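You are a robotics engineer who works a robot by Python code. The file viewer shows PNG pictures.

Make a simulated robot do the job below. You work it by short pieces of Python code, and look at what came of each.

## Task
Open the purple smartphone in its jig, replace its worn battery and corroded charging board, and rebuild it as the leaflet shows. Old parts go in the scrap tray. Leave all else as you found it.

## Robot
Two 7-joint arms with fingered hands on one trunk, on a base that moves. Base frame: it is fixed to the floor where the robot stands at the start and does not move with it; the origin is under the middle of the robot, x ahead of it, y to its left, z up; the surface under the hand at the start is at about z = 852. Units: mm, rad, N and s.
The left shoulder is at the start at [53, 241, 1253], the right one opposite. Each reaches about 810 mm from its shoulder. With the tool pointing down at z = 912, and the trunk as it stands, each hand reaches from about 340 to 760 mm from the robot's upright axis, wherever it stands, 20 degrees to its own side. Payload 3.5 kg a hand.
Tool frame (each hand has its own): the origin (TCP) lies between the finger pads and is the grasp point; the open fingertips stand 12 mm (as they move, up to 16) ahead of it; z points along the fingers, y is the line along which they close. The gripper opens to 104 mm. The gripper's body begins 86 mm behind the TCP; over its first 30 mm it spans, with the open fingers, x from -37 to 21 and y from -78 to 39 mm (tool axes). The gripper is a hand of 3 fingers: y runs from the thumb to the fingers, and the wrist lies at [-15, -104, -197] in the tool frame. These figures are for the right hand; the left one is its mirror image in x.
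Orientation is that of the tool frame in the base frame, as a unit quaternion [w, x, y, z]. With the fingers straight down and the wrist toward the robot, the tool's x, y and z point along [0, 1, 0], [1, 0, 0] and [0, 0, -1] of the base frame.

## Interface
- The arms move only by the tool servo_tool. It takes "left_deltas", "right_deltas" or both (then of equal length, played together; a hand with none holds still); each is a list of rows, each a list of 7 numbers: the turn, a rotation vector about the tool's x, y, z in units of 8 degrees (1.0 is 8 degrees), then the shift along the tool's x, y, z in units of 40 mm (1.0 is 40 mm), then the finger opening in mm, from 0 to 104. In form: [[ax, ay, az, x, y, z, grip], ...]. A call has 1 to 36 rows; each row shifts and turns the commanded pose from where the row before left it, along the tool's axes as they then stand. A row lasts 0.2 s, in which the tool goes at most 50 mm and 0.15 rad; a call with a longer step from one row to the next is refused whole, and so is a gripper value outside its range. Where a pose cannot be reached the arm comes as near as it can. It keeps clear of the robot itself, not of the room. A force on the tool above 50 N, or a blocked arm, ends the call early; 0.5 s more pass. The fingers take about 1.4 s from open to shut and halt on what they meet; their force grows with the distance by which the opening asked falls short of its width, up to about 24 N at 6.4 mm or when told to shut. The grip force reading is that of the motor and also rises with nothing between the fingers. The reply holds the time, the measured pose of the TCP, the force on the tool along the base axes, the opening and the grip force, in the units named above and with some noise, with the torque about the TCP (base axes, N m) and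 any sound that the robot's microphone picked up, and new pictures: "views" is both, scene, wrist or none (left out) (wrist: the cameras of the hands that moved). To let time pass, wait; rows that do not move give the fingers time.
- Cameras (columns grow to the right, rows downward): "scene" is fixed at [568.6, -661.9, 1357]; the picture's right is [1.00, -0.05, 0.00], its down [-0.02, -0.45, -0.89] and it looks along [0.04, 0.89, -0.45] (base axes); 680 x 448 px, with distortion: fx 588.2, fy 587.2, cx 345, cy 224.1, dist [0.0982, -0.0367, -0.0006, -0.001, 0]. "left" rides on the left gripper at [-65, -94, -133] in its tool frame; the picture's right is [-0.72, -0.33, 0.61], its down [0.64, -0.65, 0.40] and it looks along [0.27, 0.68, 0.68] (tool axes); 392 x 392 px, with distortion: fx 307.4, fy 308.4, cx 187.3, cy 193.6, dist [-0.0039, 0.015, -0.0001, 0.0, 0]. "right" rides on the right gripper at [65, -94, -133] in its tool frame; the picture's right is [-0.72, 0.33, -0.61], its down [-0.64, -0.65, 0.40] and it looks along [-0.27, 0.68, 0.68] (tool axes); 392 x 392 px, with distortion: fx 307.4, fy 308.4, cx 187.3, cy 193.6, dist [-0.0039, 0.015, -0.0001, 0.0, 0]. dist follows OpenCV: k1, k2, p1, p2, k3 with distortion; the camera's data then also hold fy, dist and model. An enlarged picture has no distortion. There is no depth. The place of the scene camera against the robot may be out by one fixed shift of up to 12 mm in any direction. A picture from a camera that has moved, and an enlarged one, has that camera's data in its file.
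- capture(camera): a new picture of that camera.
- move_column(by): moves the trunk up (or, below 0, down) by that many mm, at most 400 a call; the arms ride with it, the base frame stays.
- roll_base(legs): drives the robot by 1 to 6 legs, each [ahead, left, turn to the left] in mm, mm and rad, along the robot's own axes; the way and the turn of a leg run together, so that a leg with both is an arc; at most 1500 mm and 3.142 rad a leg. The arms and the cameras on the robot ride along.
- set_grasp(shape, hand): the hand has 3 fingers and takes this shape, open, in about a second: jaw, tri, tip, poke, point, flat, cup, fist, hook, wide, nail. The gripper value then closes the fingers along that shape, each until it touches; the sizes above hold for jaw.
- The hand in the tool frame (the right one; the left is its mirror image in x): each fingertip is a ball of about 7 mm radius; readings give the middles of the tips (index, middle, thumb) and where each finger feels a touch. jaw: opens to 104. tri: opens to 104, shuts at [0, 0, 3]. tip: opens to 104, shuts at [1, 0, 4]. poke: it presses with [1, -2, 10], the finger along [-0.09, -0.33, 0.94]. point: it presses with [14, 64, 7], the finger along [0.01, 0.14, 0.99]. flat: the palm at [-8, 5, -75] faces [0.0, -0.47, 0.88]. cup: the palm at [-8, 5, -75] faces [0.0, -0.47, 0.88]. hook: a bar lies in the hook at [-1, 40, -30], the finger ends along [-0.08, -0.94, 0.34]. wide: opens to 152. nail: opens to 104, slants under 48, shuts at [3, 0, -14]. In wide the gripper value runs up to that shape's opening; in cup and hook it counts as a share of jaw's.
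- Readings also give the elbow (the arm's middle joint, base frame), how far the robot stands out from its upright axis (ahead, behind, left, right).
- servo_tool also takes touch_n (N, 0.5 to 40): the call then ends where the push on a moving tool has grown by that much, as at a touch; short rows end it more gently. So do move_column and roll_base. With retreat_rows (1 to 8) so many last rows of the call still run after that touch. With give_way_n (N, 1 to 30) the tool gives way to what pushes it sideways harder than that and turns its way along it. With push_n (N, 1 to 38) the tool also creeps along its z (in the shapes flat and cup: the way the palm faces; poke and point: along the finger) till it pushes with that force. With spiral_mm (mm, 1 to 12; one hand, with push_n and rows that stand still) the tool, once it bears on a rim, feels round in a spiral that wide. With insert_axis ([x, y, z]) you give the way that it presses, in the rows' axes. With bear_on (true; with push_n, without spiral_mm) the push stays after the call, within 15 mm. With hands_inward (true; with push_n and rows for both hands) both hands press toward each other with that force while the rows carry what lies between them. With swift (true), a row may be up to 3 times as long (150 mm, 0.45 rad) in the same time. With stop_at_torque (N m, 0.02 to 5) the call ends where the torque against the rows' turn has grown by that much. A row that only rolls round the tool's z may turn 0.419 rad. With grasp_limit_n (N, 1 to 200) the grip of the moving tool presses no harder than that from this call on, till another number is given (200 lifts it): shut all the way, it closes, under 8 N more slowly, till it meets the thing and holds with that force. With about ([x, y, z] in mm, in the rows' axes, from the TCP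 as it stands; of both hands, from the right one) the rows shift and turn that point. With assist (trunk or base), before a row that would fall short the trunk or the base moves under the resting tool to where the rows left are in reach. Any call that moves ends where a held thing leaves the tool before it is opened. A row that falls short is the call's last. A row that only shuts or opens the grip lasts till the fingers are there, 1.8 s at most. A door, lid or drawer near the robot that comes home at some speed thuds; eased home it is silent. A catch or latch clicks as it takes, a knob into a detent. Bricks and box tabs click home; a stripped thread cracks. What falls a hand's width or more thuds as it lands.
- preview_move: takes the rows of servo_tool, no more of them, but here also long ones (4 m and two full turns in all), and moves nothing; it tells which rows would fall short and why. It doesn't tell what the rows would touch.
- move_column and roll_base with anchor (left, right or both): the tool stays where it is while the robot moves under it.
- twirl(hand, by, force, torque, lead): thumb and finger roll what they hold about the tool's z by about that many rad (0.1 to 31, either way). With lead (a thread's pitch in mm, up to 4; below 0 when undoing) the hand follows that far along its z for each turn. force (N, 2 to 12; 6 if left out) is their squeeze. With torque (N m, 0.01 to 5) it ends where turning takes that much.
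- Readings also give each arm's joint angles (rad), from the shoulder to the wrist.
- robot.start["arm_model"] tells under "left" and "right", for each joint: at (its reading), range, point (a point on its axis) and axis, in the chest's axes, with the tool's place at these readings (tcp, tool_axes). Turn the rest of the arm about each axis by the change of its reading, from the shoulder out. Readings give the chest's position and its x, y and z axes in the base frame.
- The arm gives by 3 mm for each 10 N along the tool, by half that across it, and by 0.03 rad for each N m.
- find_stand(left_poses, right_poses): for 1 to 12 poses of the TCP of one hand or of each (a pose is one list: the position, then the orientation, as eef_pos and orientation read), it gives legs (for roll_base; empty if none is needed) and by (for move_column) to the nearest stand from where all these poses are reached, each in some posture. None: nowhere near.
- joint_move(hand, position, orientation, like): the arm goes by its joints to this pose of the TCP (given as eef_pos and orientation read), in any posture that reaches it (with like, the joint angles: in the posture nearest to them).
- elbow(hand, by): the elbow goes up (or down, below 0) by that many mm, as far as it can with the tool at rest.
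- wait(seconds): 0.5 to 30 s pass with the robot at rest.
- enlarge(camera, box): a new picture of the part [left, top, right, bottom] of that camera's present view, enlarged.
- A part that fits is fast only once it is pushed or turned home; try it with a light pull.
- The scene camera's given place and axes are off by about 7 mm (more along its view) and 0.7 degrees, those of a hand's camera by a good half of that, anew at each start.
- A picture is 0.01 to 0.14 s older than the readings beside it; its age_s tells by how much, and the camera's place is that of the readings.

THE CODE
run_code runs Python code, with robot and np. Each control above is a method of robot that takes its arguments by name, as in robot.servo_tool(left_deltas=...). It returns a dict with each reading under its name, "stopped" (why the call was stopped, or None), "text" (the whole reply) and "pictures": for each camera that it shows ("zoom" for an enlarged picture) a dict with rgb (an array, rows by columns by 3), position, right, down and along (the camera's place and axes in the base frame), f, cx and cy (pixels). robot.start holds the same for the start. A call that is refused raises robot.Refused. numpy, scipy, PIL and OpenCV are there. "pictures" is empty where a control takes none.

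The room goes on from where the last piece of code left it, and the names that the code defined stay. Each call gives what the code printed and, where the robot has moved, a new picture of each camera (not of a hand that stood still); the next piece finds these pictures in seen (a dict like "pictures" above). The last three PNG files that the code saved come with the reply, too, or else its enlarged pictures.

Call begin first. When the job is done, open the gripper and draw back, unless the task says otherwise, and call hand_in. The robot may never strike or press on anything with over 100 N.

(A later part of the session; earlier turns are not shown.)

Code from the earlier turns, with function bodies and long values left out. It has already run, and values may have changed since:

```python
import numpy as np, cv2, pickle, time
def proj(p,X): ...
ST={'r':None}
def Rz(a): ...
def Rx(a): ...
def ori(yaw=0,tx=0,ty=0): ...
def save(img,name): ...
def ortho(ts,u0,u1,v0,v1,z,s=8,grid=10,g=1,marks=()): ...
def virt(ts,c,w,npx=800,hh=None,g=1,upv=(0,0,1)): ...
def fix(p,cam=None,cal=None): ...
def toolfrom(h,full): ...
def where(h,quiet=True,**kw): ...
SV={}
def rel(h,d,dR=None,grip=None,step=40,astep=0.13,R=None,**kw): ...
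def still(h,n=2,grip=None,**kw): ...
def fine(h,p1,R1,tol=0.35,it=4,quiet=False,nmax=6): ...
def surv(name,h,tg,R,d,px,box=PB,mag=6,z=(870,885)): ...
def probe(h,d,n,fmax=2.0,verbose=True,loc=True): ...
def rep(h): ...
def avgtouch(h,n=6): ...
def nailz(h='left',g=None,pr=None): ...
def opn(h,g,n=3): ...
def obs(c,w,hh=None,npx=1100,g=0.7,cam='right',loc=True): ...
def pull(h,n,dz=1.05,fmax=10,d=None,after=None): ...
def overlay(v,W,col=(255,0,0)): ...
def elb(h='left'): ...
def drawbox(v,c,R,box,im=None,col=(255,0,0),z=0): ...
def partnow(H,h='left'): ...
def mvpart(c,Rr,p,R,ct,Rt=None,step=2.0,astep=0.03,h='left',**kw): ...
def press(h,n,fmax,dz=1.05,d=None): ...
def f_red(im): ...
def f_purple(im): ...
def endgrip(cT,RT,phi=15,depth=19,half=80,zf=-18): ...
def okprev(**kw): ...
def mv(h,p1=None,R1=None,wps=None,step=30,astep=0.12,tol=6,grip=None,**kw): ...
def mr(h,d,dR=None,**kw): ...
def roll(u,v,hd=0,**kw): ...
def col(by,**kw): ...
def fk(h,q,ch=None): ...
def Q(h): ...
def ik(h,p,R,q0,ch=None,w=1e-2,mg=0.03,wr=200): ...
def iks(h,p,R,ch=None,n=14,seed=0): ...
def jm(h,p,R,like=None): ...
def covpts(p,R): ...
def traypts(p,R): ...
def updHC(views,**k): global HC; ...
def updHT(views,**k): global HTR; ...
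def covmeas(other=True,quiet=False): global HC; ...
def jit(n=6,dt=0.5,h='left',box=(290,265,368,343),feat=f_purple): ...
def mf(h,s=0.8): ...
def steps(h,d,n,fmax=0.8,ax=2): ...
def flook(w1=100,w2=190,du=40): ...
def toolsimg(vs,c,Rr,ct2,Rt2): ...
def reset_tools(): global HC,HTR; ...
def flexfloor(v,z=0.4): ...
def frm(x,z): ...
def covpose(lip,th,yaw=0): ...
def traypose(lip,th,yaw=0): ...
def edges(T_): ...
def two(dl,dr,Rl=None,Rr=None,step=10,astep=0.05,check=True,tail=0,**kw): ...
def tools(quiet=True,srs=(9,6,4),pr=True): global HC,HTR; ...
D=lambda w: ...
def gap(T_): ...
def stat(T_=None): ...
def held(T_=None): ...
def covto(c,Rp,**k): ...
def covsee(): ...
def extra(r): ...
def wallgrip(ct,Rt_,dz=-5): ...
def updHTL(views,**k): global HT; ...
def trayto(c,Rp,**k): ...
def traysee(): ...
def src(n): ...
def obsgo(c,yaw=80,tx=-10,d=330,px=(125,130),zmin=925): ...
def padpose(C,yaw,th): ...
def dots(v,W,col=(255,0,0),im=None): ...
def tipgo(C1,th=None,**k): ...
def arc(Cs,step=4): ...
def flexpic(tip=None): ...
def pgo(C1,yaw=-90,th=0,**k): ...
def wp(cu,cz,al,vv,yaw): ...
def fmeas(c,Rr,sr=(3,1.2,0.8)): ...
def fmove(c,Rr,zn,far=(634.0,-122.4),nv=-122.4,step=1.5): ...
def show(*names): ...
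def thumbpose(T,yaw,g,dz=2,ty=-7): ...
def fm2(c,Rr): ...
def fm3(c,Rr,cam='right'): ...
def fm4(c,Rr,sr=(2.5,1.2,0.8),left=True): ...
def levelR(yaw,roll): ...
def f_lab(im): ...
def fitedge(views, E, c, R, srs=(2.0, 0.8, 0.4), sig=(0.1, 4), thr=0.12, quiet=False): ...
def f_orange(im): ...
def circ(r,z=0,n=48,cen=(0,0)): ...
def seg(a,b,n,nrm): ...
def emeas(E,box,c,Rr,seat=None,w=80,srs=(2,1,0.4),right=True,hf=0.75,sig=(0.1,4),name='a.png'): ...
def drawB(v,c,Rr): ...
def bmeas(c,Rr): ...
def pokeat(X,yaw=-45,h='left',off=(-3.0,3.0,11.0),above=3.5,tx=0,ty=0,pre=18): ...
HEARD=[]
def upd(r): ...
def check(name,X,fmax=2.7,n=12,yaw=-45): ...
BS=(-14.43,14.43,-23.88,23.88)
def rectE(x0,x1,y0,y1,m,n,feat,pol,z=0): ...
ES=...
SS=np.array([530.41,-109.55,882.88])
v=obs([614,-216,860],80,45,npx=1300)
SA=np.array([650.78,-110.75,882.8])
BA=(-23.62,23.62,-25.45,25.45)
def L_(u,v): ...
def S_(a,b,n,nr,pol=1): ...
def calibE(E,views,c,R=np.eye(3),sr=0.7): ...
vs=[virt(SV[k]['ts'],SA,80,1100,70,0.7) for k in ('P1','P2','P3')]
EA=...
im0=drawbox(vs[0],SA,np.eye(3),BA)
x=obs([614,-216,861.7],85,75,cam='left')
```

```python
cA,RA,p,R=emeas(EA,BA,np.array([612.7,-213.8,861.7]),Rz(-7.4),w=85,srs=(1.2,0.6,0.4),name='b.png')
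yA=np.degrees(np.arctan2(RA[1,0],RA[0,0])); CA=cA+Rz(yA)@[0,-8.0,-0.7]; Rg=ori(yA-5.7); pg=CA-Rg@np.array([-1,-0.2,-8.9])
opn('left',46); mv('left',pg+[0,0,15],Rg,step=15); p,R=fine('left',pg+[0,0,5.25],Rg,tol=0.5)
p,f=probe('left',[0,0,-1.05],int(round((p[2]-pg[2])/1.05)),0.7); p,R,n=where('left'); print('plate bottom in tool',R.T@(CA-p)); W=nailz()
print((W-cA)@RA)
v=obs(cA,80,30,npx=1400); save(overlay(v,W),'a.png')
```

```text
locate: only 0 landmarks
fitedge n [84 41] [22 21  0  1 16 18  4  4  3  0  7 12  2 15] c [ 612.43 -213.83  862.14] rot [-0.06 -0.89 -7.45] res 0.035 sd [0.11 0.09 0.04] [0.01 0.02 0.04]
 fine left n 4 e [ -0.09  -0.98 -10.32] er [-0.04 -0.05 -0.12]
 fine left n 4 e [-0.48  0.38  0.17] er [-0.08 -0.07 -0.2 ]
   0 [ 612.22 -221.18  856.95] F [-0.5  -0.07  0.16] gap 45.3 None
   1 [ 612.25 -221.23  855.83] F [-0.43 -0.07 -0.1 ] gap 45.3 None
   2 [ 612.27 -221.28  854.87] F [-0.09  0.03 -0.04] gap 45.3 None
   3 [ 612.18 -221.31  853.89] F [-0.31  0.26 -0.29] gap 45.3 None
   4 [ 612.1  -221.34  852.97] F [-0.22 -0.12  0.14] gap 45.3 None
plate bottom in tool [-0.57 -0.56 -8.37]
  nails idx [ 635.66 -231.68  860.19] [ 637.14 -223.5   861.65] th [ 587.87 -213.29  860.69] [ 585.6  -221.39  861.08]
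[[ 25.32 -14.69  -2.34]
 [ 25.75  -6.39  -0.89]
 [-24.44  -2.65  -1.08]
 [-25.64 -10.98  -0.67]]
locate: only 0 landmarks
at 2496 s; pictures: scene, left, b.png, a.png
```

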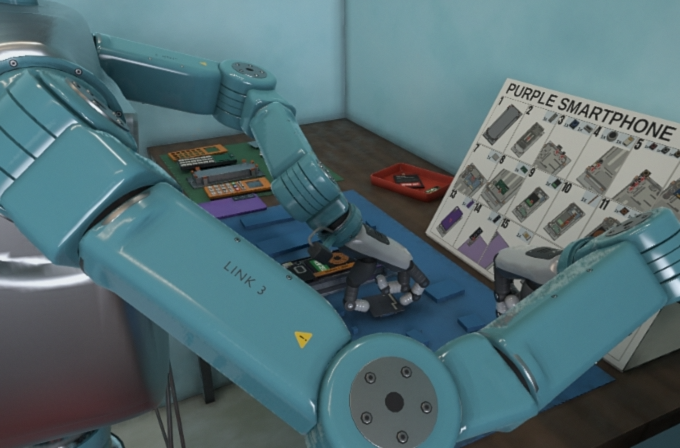

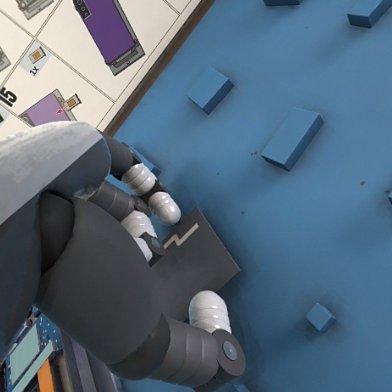

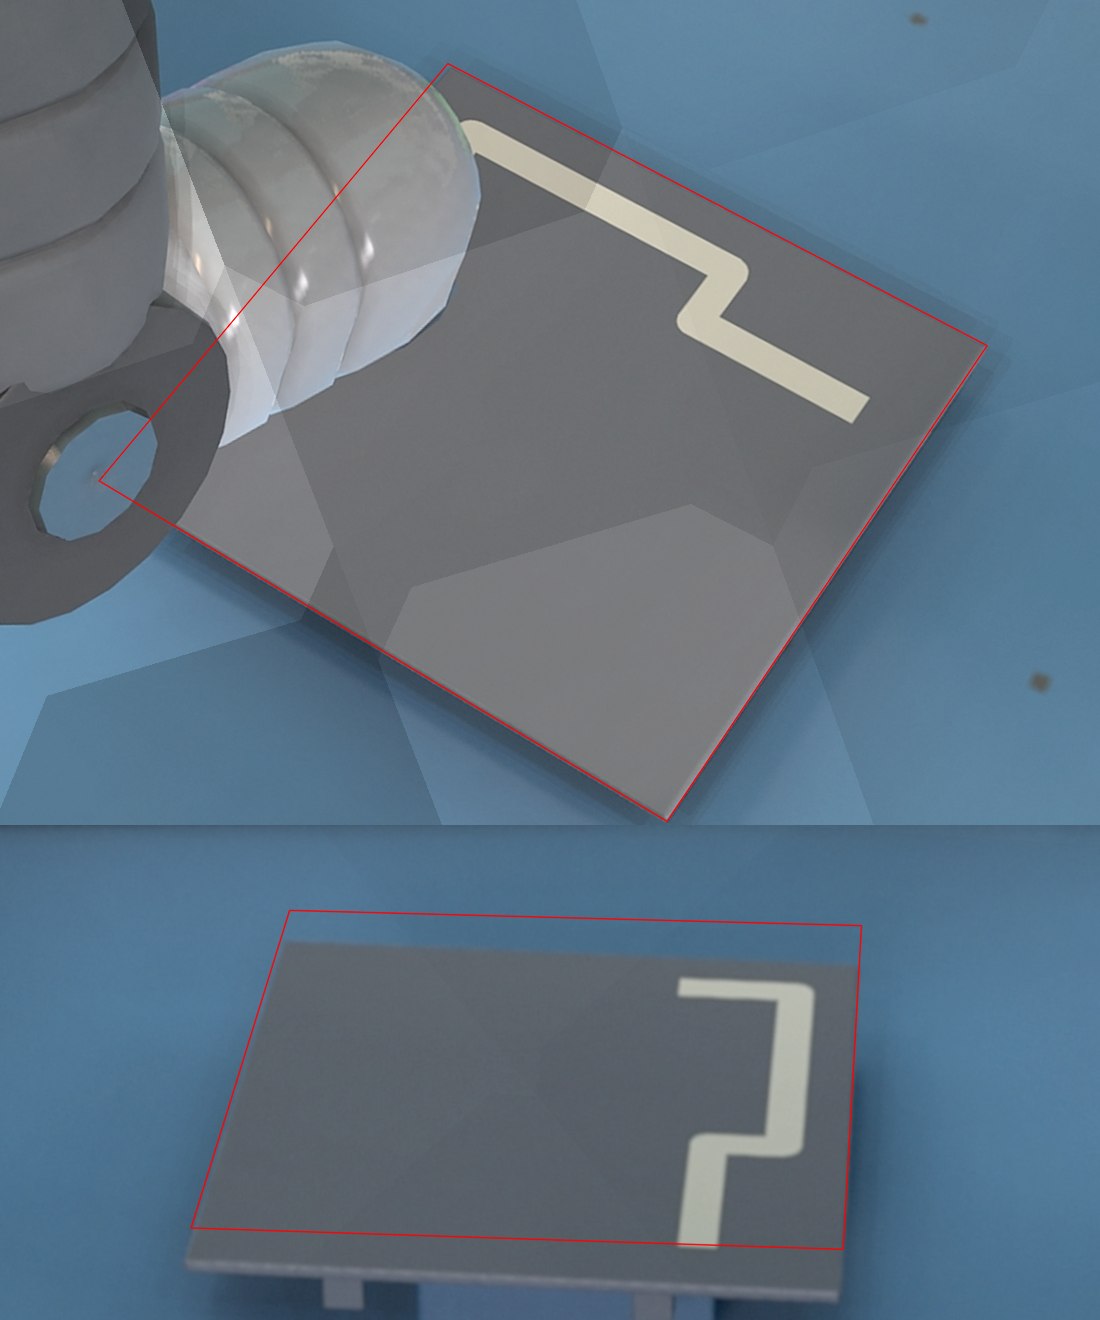

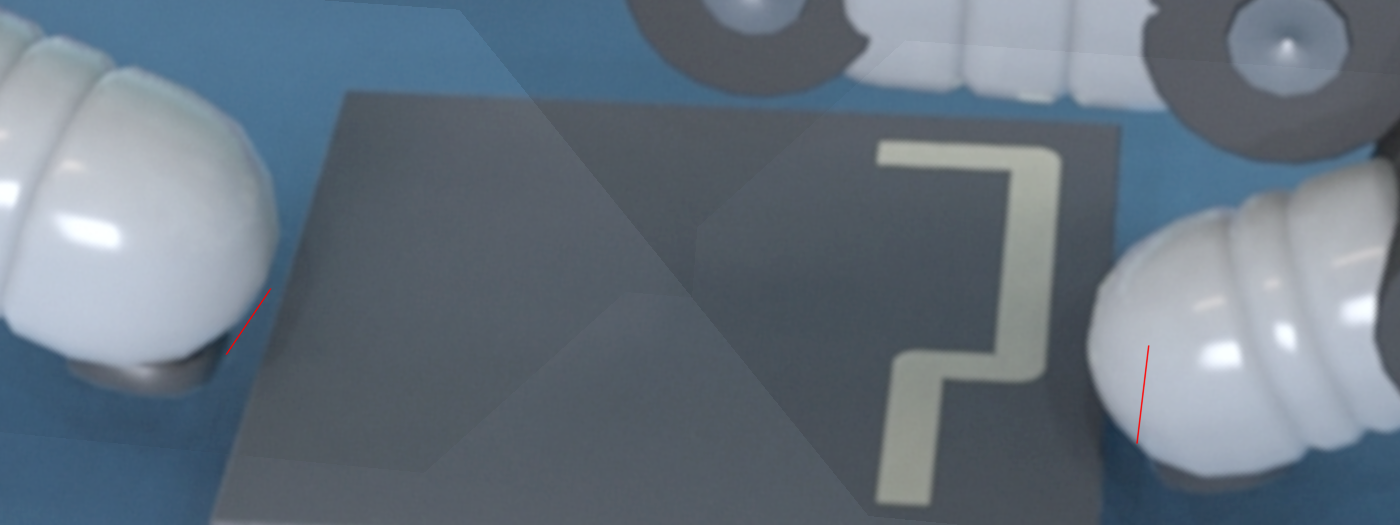

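```python
x2=obs([612.6,-213.8,861.7],85,70,cam='left')
cA,RA,n=fitedge([x,x2],EA,np.array([612.7,-213.8,861.7]),Rz(-7.4),srs=(0.8,0.4))
p,R=toolfrom('left',fix(x2['ts'][0])); CA=cA+RA@[0,-8,-0.7]; print(R.T@(CA-p)); W=nailz(pr=(p,R)); print((W-cA)@RA)
save(drawbox(x2,cA,RA,BA,overlay(x2,W)),'a.png')
```

```text
fitedge n [85 61] [16 16  0  1 20 20  8  8  6  0  1 19  3 28] c [ 612.57 -213.8   861.92] rot [ 0.13 -0.85 -7.37] res 0.044 sd [0.13 0.14 0.06] [0.05 0.02 0.1 ]
[-0.51 -0.4  -8.11]
  nails idx [ 635.66 -231.68  860.2 ] [ 637.14 -223.5   861.65] th [ 587.87 -213.29  860.69] [ 585.6  -221.39  861.08]
[[ 25.17 -14.78  -2.04]
 [ 25.61  -6.48  -0.62]
 [-24.57  -2.67  -0.86]
 [-25.78 -10.99  -0.42]]
at 2496 s; pictures: a.png
```

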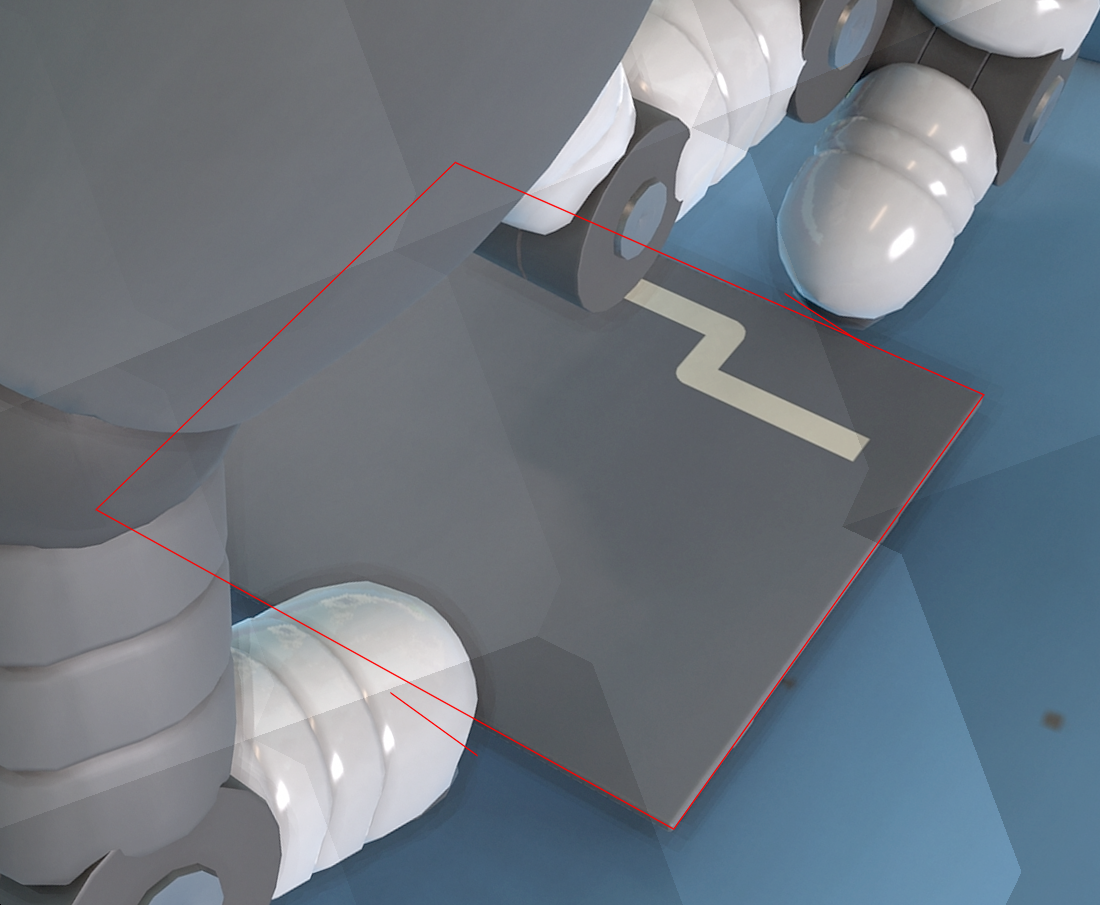

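```python
rel('left',[-0.1,0,-1.1]); still('left',2); p,R,n=where('left'); print(R.T@(CA-p)); rep('left')
if -9.7<(R.T@(CA-p))[2]<-8.7:
    r=still('left',3,grip=34,grasp_limit_n=3.5); m=avgtouch('left',3)
    if ST['r']['left_finger_gap']>38 and m[0] is not None and m[2] is not None:
        for i in range(3): rel('left',[0,0,1.3]); m=avgtouch('left',1)
v=obs(cA+[0,0,3],80,35,npx=1100,loc=False); x=obs(cA+[0,0,3],85,65,cam='left')
c,Rr,n=fitedge([x],EA,cA+[0,0,3.5],RA,srs=(2,1,0.4)); save(np.vstack([v['rgb'],drawbox(x,c,Rr,BA)]),'a.png')
```

```text
[-0.51 -0.45 -9.29]
   left p [ 611.85 -221.14  851.7 ] F [-0.09  0.16 -0.16] gap 45.3 gf 0.1 None
   idx [-0.03 23.83 -8.2 ] mid None th [ -2.03 -23.43  -7.5 ] F [-0.46  0.09  0.3 ] gap,gf [40.7  3.3] tips [ -1.4  27.2 -13.2  -1.9 -29.1 -14.9]
   idx [ 1.  24.  -8.1] mid None th [ -2.1 -23.6  -7.8] F [-0.33  0.25  0.12] gap,gf [40.7  3. ] tips [ -1.4  27.2 -13.2  -1.9 -29.1 -14.9]
   idx [ 1.5 24.4 -8.3] mid None th [ -2.4 -24.8  -8.1] F [0.24 0.05 0.2 ] gap,gf [40.7  3.7] tips [ -1.4  27.2 -13.2  -1.9 -29.1 -14.9]
   idx [ 0.6 24.3 -8. ] mid None th [ -1.9 -23.5  -7.4] F [-0.23 -0.4   0.11] gap,gf [40.7  3.1] tips [ -1.4  27.2 -13.2  -1.9 -29.1 -14.9]
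fitedge n [66] [ 6  6  0  0 10 10  4  4  3  0  4  5  0 14] c [ 612.09 -213.78  867.45] rot [ 2.87  0.69 -8.66] res 0.024 sd [0.13 0.2  0.06] [0.21 0.06 0.28]
at 2503 s; pictures: scene, left, a.png
```

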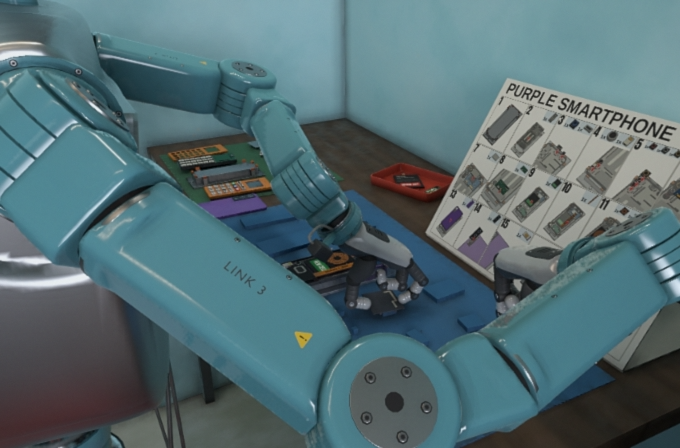

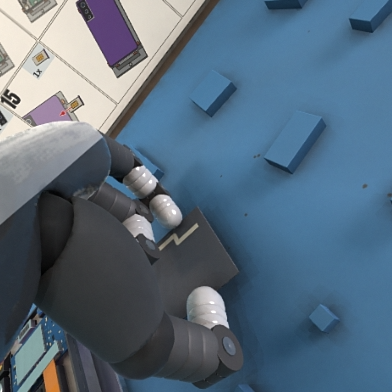

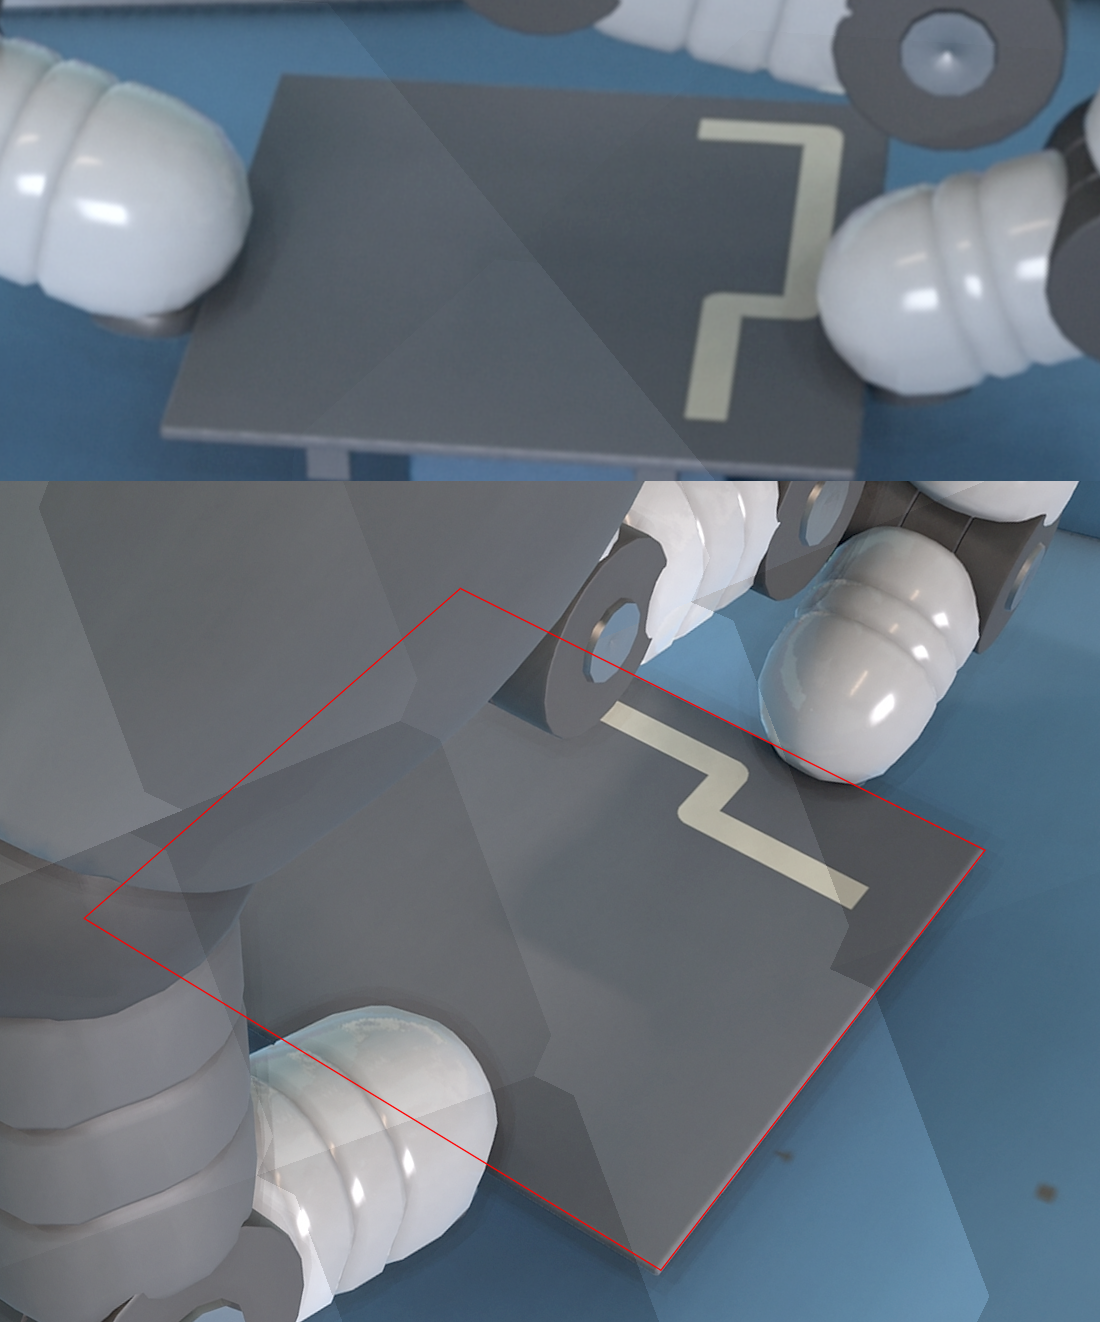

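```python
p,R=toolfrom('left',fix(x['ts'][0])); HA=(R.T@(c-p),R.T@Rr); print(HA[0])
st=None
for tgt,Rt in (([613,-211,876],None),([625,-185,892],Rz(-4)@Rx(1.5)),(SA+[0,0,8.5],Rx(1))):
    if st: break
    c,Rr,p,R=partnow(HA); c,Rr,st=mvpart(c,Rr,p,R,tgt,Rt,step=4,astep=0.015)
if not st:
    obsgo([648,-115,885],82,-20,320,(120,125)); c,Rr,p,R=partnow(HA); c,Rr,p,R=emeas(EA,BA,c,Rr,SA,w=85); elb()
```

```text
[  7.16  -1.76 -11.27]
   left p [ 613.6  -216.56  863.7 ] F [-0.01  0.3  -0.29] gap 40.7 gf 3.6 [[0.9, 24.0, -7.7], None, [-2.1, -23.6, -7.9]]
   left p [ 625.7  -191.74  879.9 ] F [0.23 0.09 0.15] gap 40.8 gf 3.2 [[0.9, 23.9, -8.5], None, [-3.5, -23.2, -9.8]]
   left p [ 653.21 -117.14  881.1 ] F [-0.13 -0.22  0.27] gap 41.1 gf 3.6 [[0.9, 24.5, -8.3], None, [-2.6, -23.3, -8.4]]
observer tcp [ 699.39 -282.35  921.88] cam [ 616.4  -405.82 1014.71]
   elbow [ 427.   -514.86 1020.  ] [0.845, 0.625, -0.515, 1.426, 1.691, -1.342, -1.079]
fitedge n [67 85] [18 18  8  8 20 20  8  8  6  3 15  6  0 14] c [ 652.33 -110.22  890.77] rot [ 2.09 -1.47  0.03] res 0.039 sd [0.07 0.22 0.05] [0.02 0.03 0.07]
   elbow [ 530.09  188.29 1123.  ] [1.482, 0.281, -1.73, 1.855, 0.625, -1.408, 1.649]
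at 2513 s; pictures: scene, right, left, a.png
```

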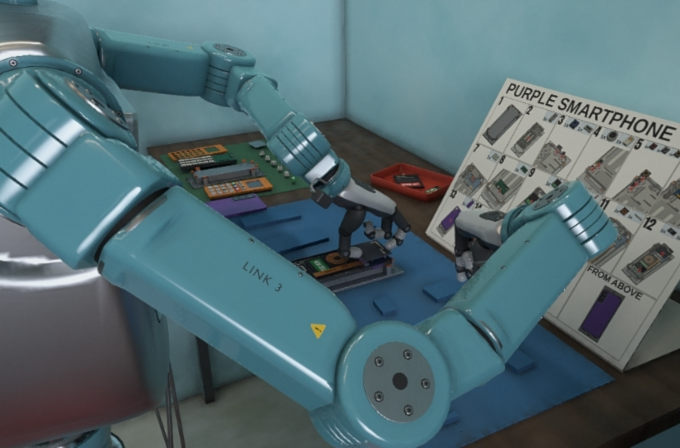

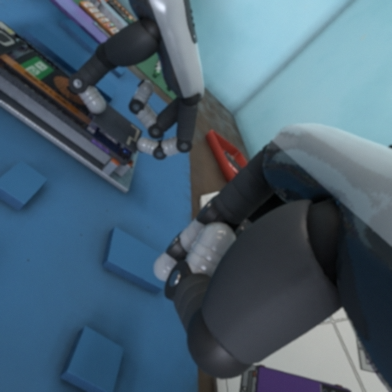

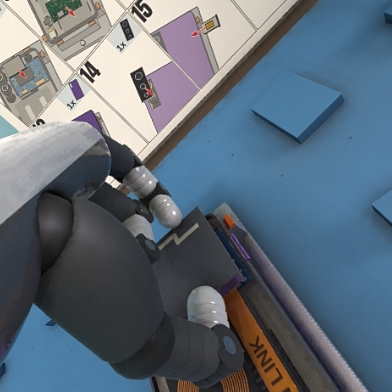

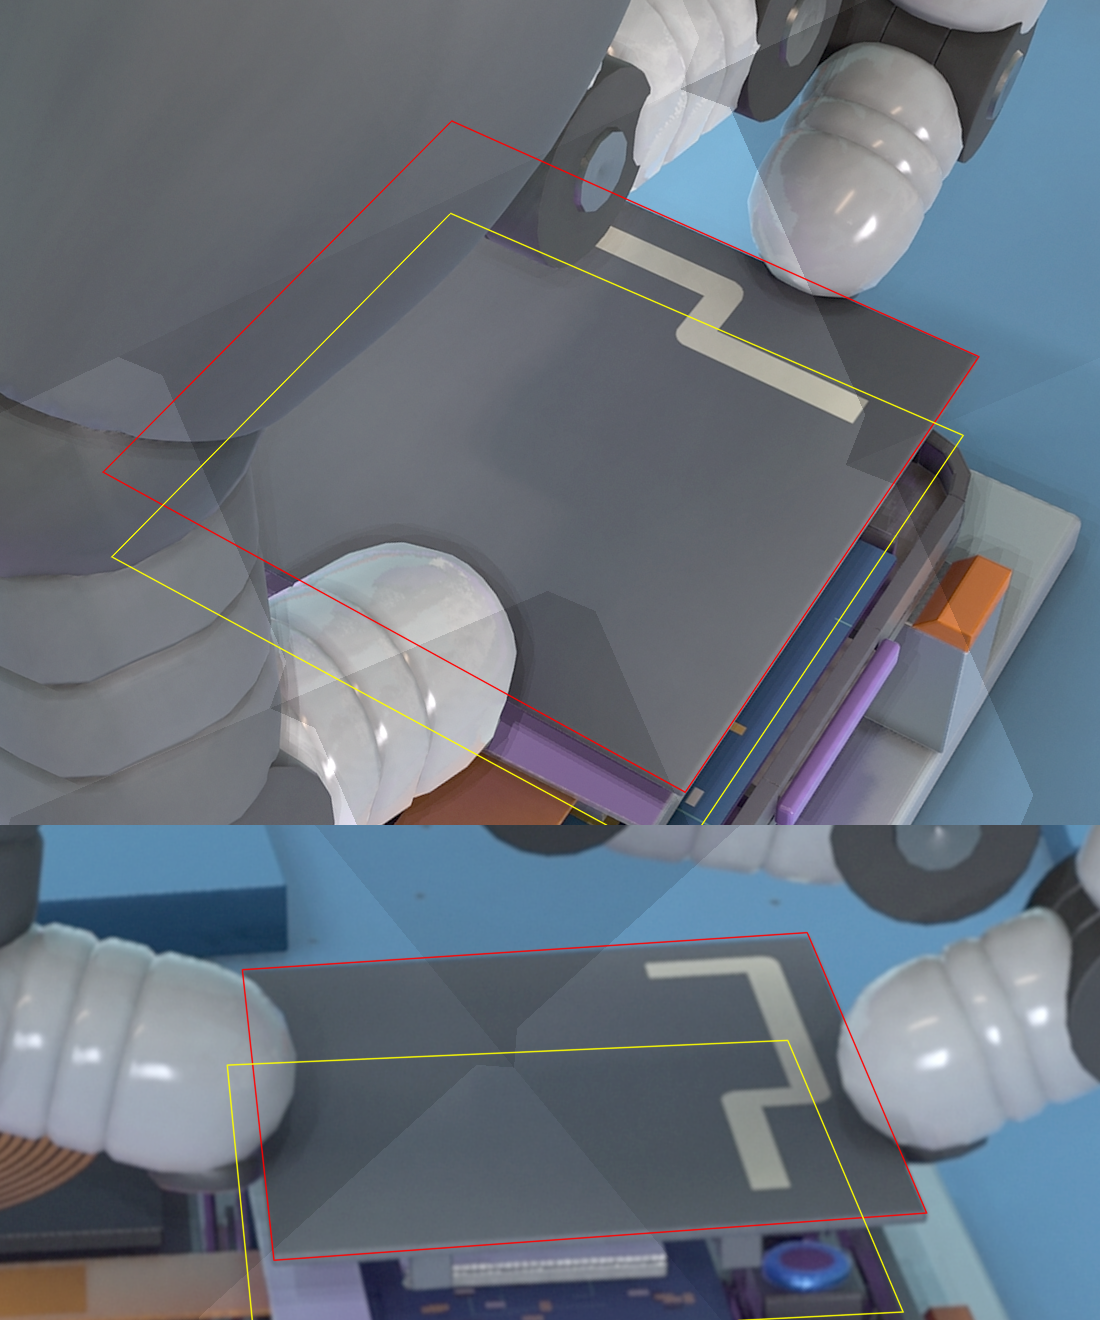

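```python
SA=np.array([650.8,-110.79,882.79])
c,Rr,st=mvpart(c,Rr,p,R,SA+[0.2,0,5.0],np.eye(3),step=1.5); c,Rr,p,R=emeas(EA,BA,c,Rr,SA,w=85)
c,Rr,st=mvpart(c,Rr,p,R,SA+[0.1,0,2.6],np.eye(3),step=1.5); c,Rr,p,R=emeas(EA,BA,c,Rr,SA,w=85); W=nailz(pr=(p,R))
```

```text
left p [ 650.57 -118.37  878.1 ] F [-0.13 -0.35  0.46] gap 41.1 gf 4.0 [[1.2, 23.6, -8.1], None, [-2.5, -23.5, -8.0]]
fitedge n [69 90] [18 18  8  8 20 20  4  8  3  3 15  9  3 22] c [ 650.68 -111.17  887.52] rot [ 0.59 -0.64  0.14] res 0.049 sd [0.06 0.09 0.04] [0.02 0.02 0.03]
   left p [ 651.59 -119.27  876.5 ] F [ 0.47 -0.08  0.03] gap 41.1 gf 3.5 [[1.0, 23.2, -8.3], None, [-2.5, -22.5, -8.2]]
fitedge n [67 94] [18 18  8  8 20 20  6  8  6  3 15  9  1 21] c [ 650.78 -110.79  885.3 ] rot [-0.19  0.03  0.  ] res 0.052 sd [0.08 0.18 0.05] [0.02 0.02 0.04]
  nails idx [ 673.68 -125.21  883.13] [ 673.93 -116.82  883.94] th [ 627.87 -114.47  883.59] [ 626.85 -122.77  884.63]
at 2516 s; pictures: scene, left, a.png
```

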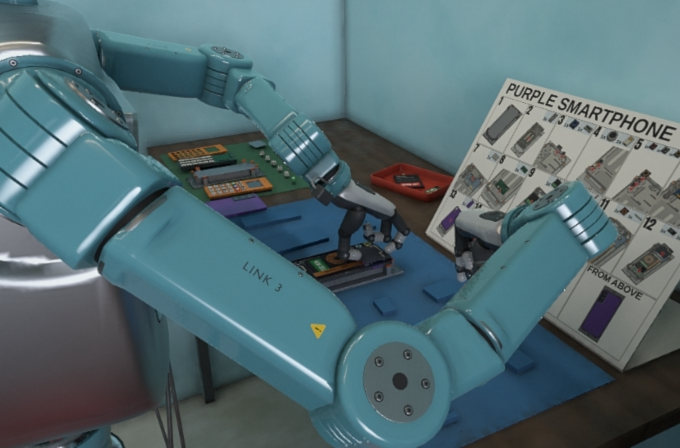

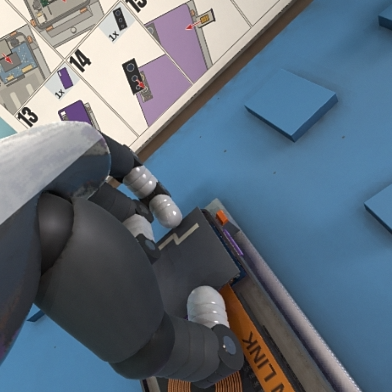

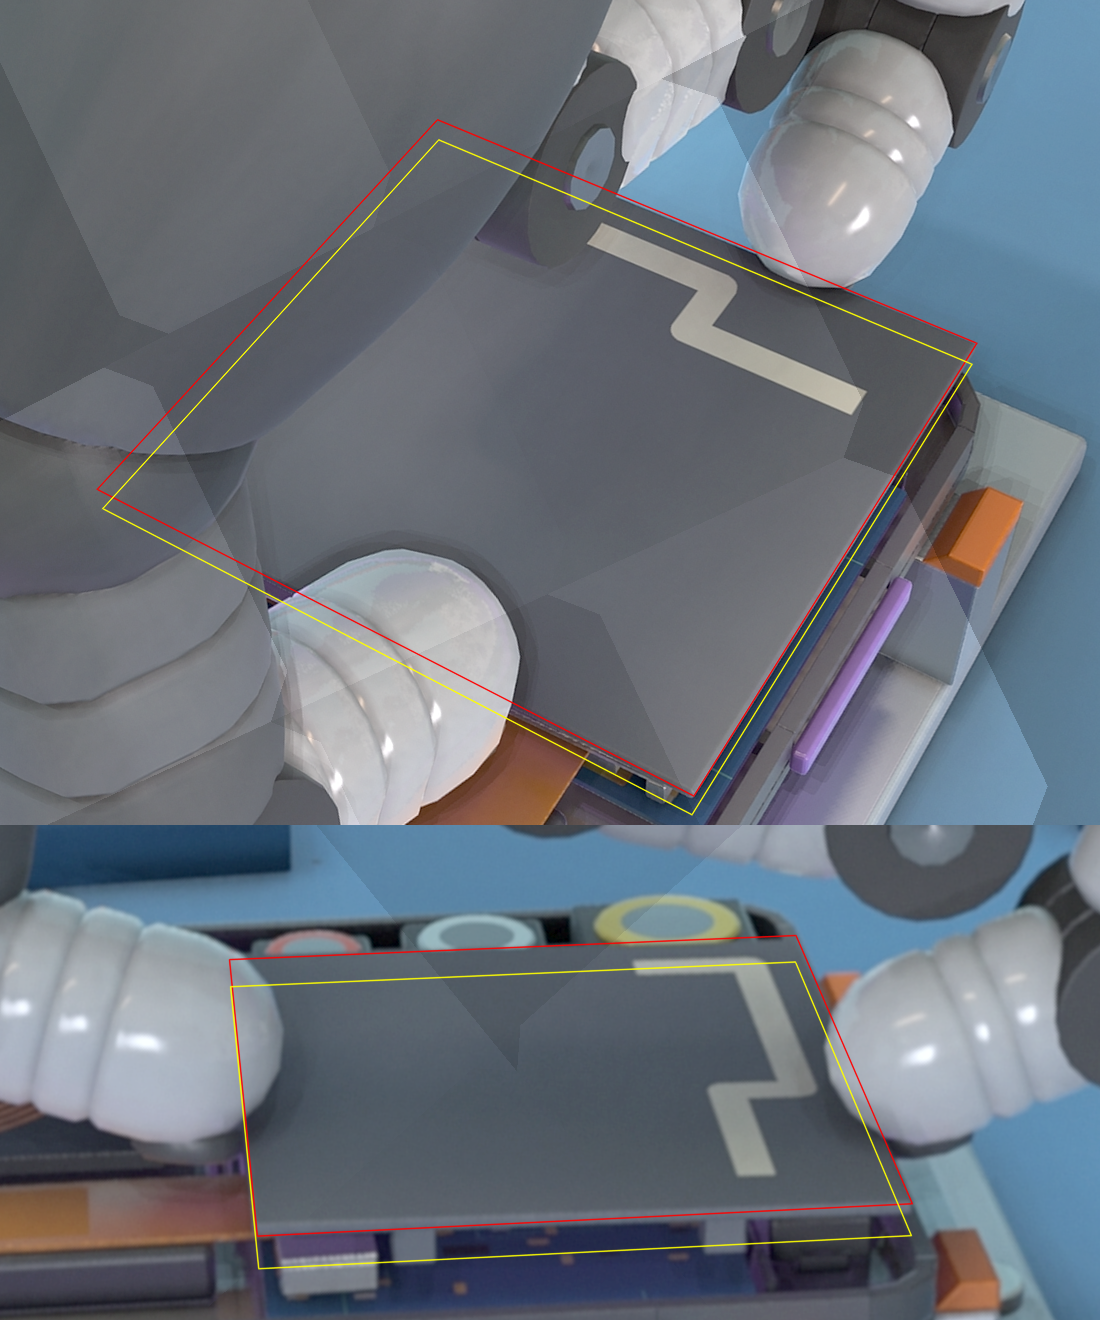

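```python
print(press('left',4,1.5)); c,Rr,p,R=emeas(EA,BA,SA+[0,0,0.3],np.eye(3),SA,w=85); W=nailz(pr=(p,R))
```

```text
left p [ 651.99 -119.12  876.2 ] F [-0.11  0.   -0.29] gap 41.1 gf 3.8 [[0.7, 23.8, -7.8], None, [-1.5, -23.1, -7.9]]
   left p [ 651.42 -119.63  873.9 ] F [0.41 0.22 0.34] gap 41.1 gf 3.4 [[1.1, 23.8, -8.3], None, [-0.4, -24.6, -6.9]]
  !! 2519.7 heard: snap
   left p [ 651.47 -119.76  873.6 ] F [0.3  0.03 2.29] gap 41.1 gf 3.7 [[1.0, 24.7, -7.6], None, [2.2, -26.3, -6.7]]
  >> heard: snap
heard
fitedge n [69 87] [18 18  8  8 20 20  8  8  6  3 11  9  0 19] c [ 650.86 -110.81  882.98] rot [-0.09 -0.47 -0.09] res 0.045 sd [0.07 0.11 0.04] [0.01 0.02 0.03]
  nails idx [ 673.65 -125.29  880.98] [ 673.9  -116.9   881.79] th [ 627.84 -114.54  881.57] [ 626.82 -122.83  882.62]
at 2520 s; pictures: scene, a.png
```

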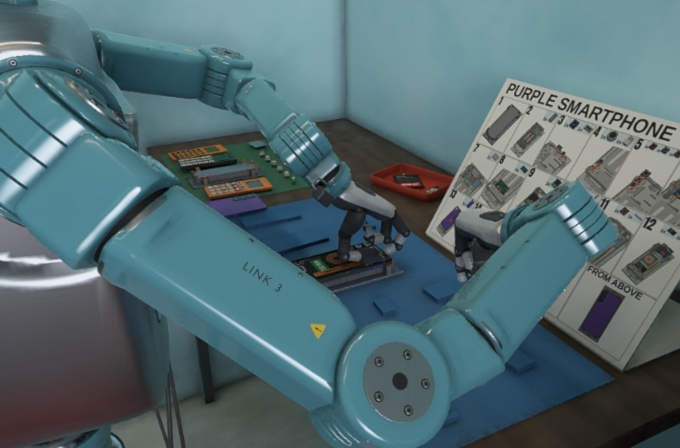

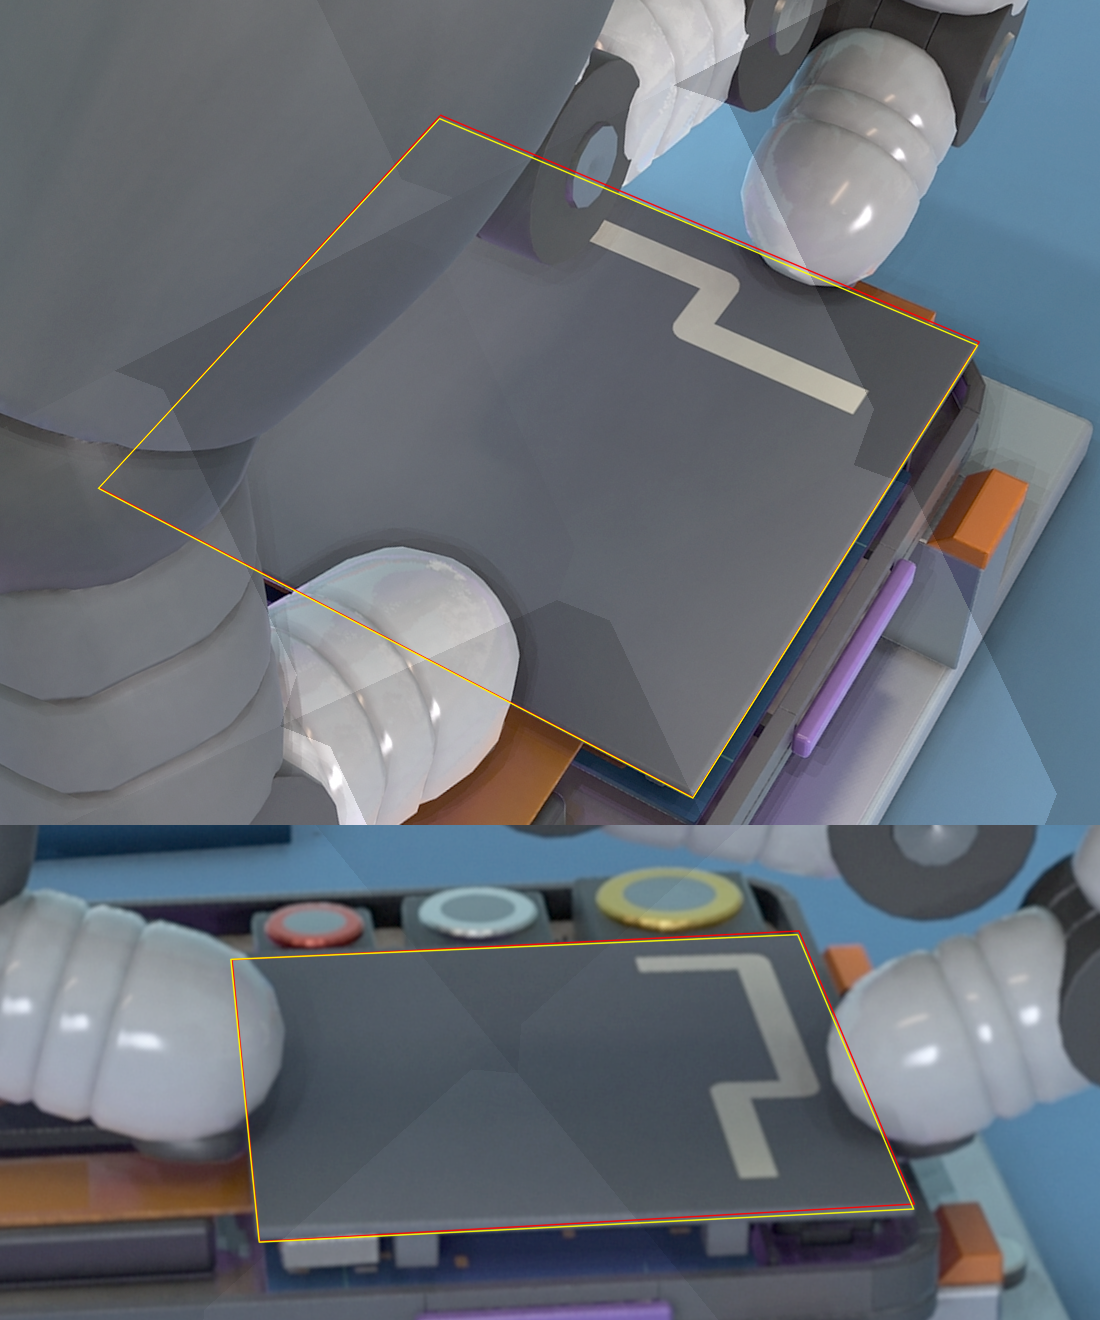

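```python
r=still('left',3,grip=46); rep('left'); W=nailz()
pull('left',4,fmax=1.0); rel('left',[0,0,6],step=2); rep('left'); mr('left',[0,0,30],step=10)
c,Rr,p,R=emeas(EA,BA,SA,np.eye(3),SA,w=85,name='b.png'); print(HEARD)
ts=surv('Q3','left',[590,-100,880],ori(-45,20,-8),260,(275,120),box=(510,680,-140,-60))
im1=ortho(ts,505,685,-145,-55,882,s=7,grid=10,g=0.7); im0=ortho(SV['P1']['ts'],505,685,-145,-55,882,s=7,grid=10,g=0.7)
save(np.hstack([im0,im1]),'a.png')
```

```text
left p [ 651.71 -119.98  874.1 ] F [ 0.99 -0.17  2.52] gap 44.0 gf 0.0 [None, None, [3.1, -30.0, -6.4]]
  nails idx [ 675.48 -125.52  881.4 ] [ 675.73 -117.13  882.2 ] th [ 626.78 -114.55  882.  ] [ 625.76 -122.84  883.06]
   left p [ 651.28 -118.25  874.8 ] F [ 0.54 -0.3   1.84] gap 47.2 gf 0.0 [None, None, [3.9, -30.3, -5.8]]
   left p [ 651.19 -118.21  874.6 ] F [-0.13 -0.33 -0.04] gap 44.1 gf 0.0 None
   left p [ 649.62 -119.25  877.2 ] F [-0.09  0.01 -0.42] gap 44.1 gf 0.1 None
   left p [ 651.63 -117.97  876.2 ] F [-0.32  0.36  0.  ] gap 44.1 gf 0.1 None
   left p [ 651.27 -119.23  883.5 ] F [ 0.75 -0.78  0.3 ] gap 44.1 gf 0.0 None
fitedge n [117  95] [24 24 16 16 20 20  8  8  6  6 22 16  7 19] c [ 650.93 -110.73  882.35] rot [ 0.11 -1.6  -0.08] res 0.037 sd [0.05 0.08 0.03] [0.01 0.02 0.03]
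[(2310.0, 'heard: snap'), (2471.5, 'heard: snap'), (2519.7, 'heard: snap')]
locate left n 7 d [-1.13  0.86  0.23] rot [-0.04 -0.03 -0.04] res 0.21 [np.int64(27), np.int64(29), np.int64(15), np.int64(5), np.int64(4), np.int64(19), np.int64(0)]
cam [ 551.93    7.15 1107.99]
at 2529 s; pictures: scene, left, b.png, a.png
```

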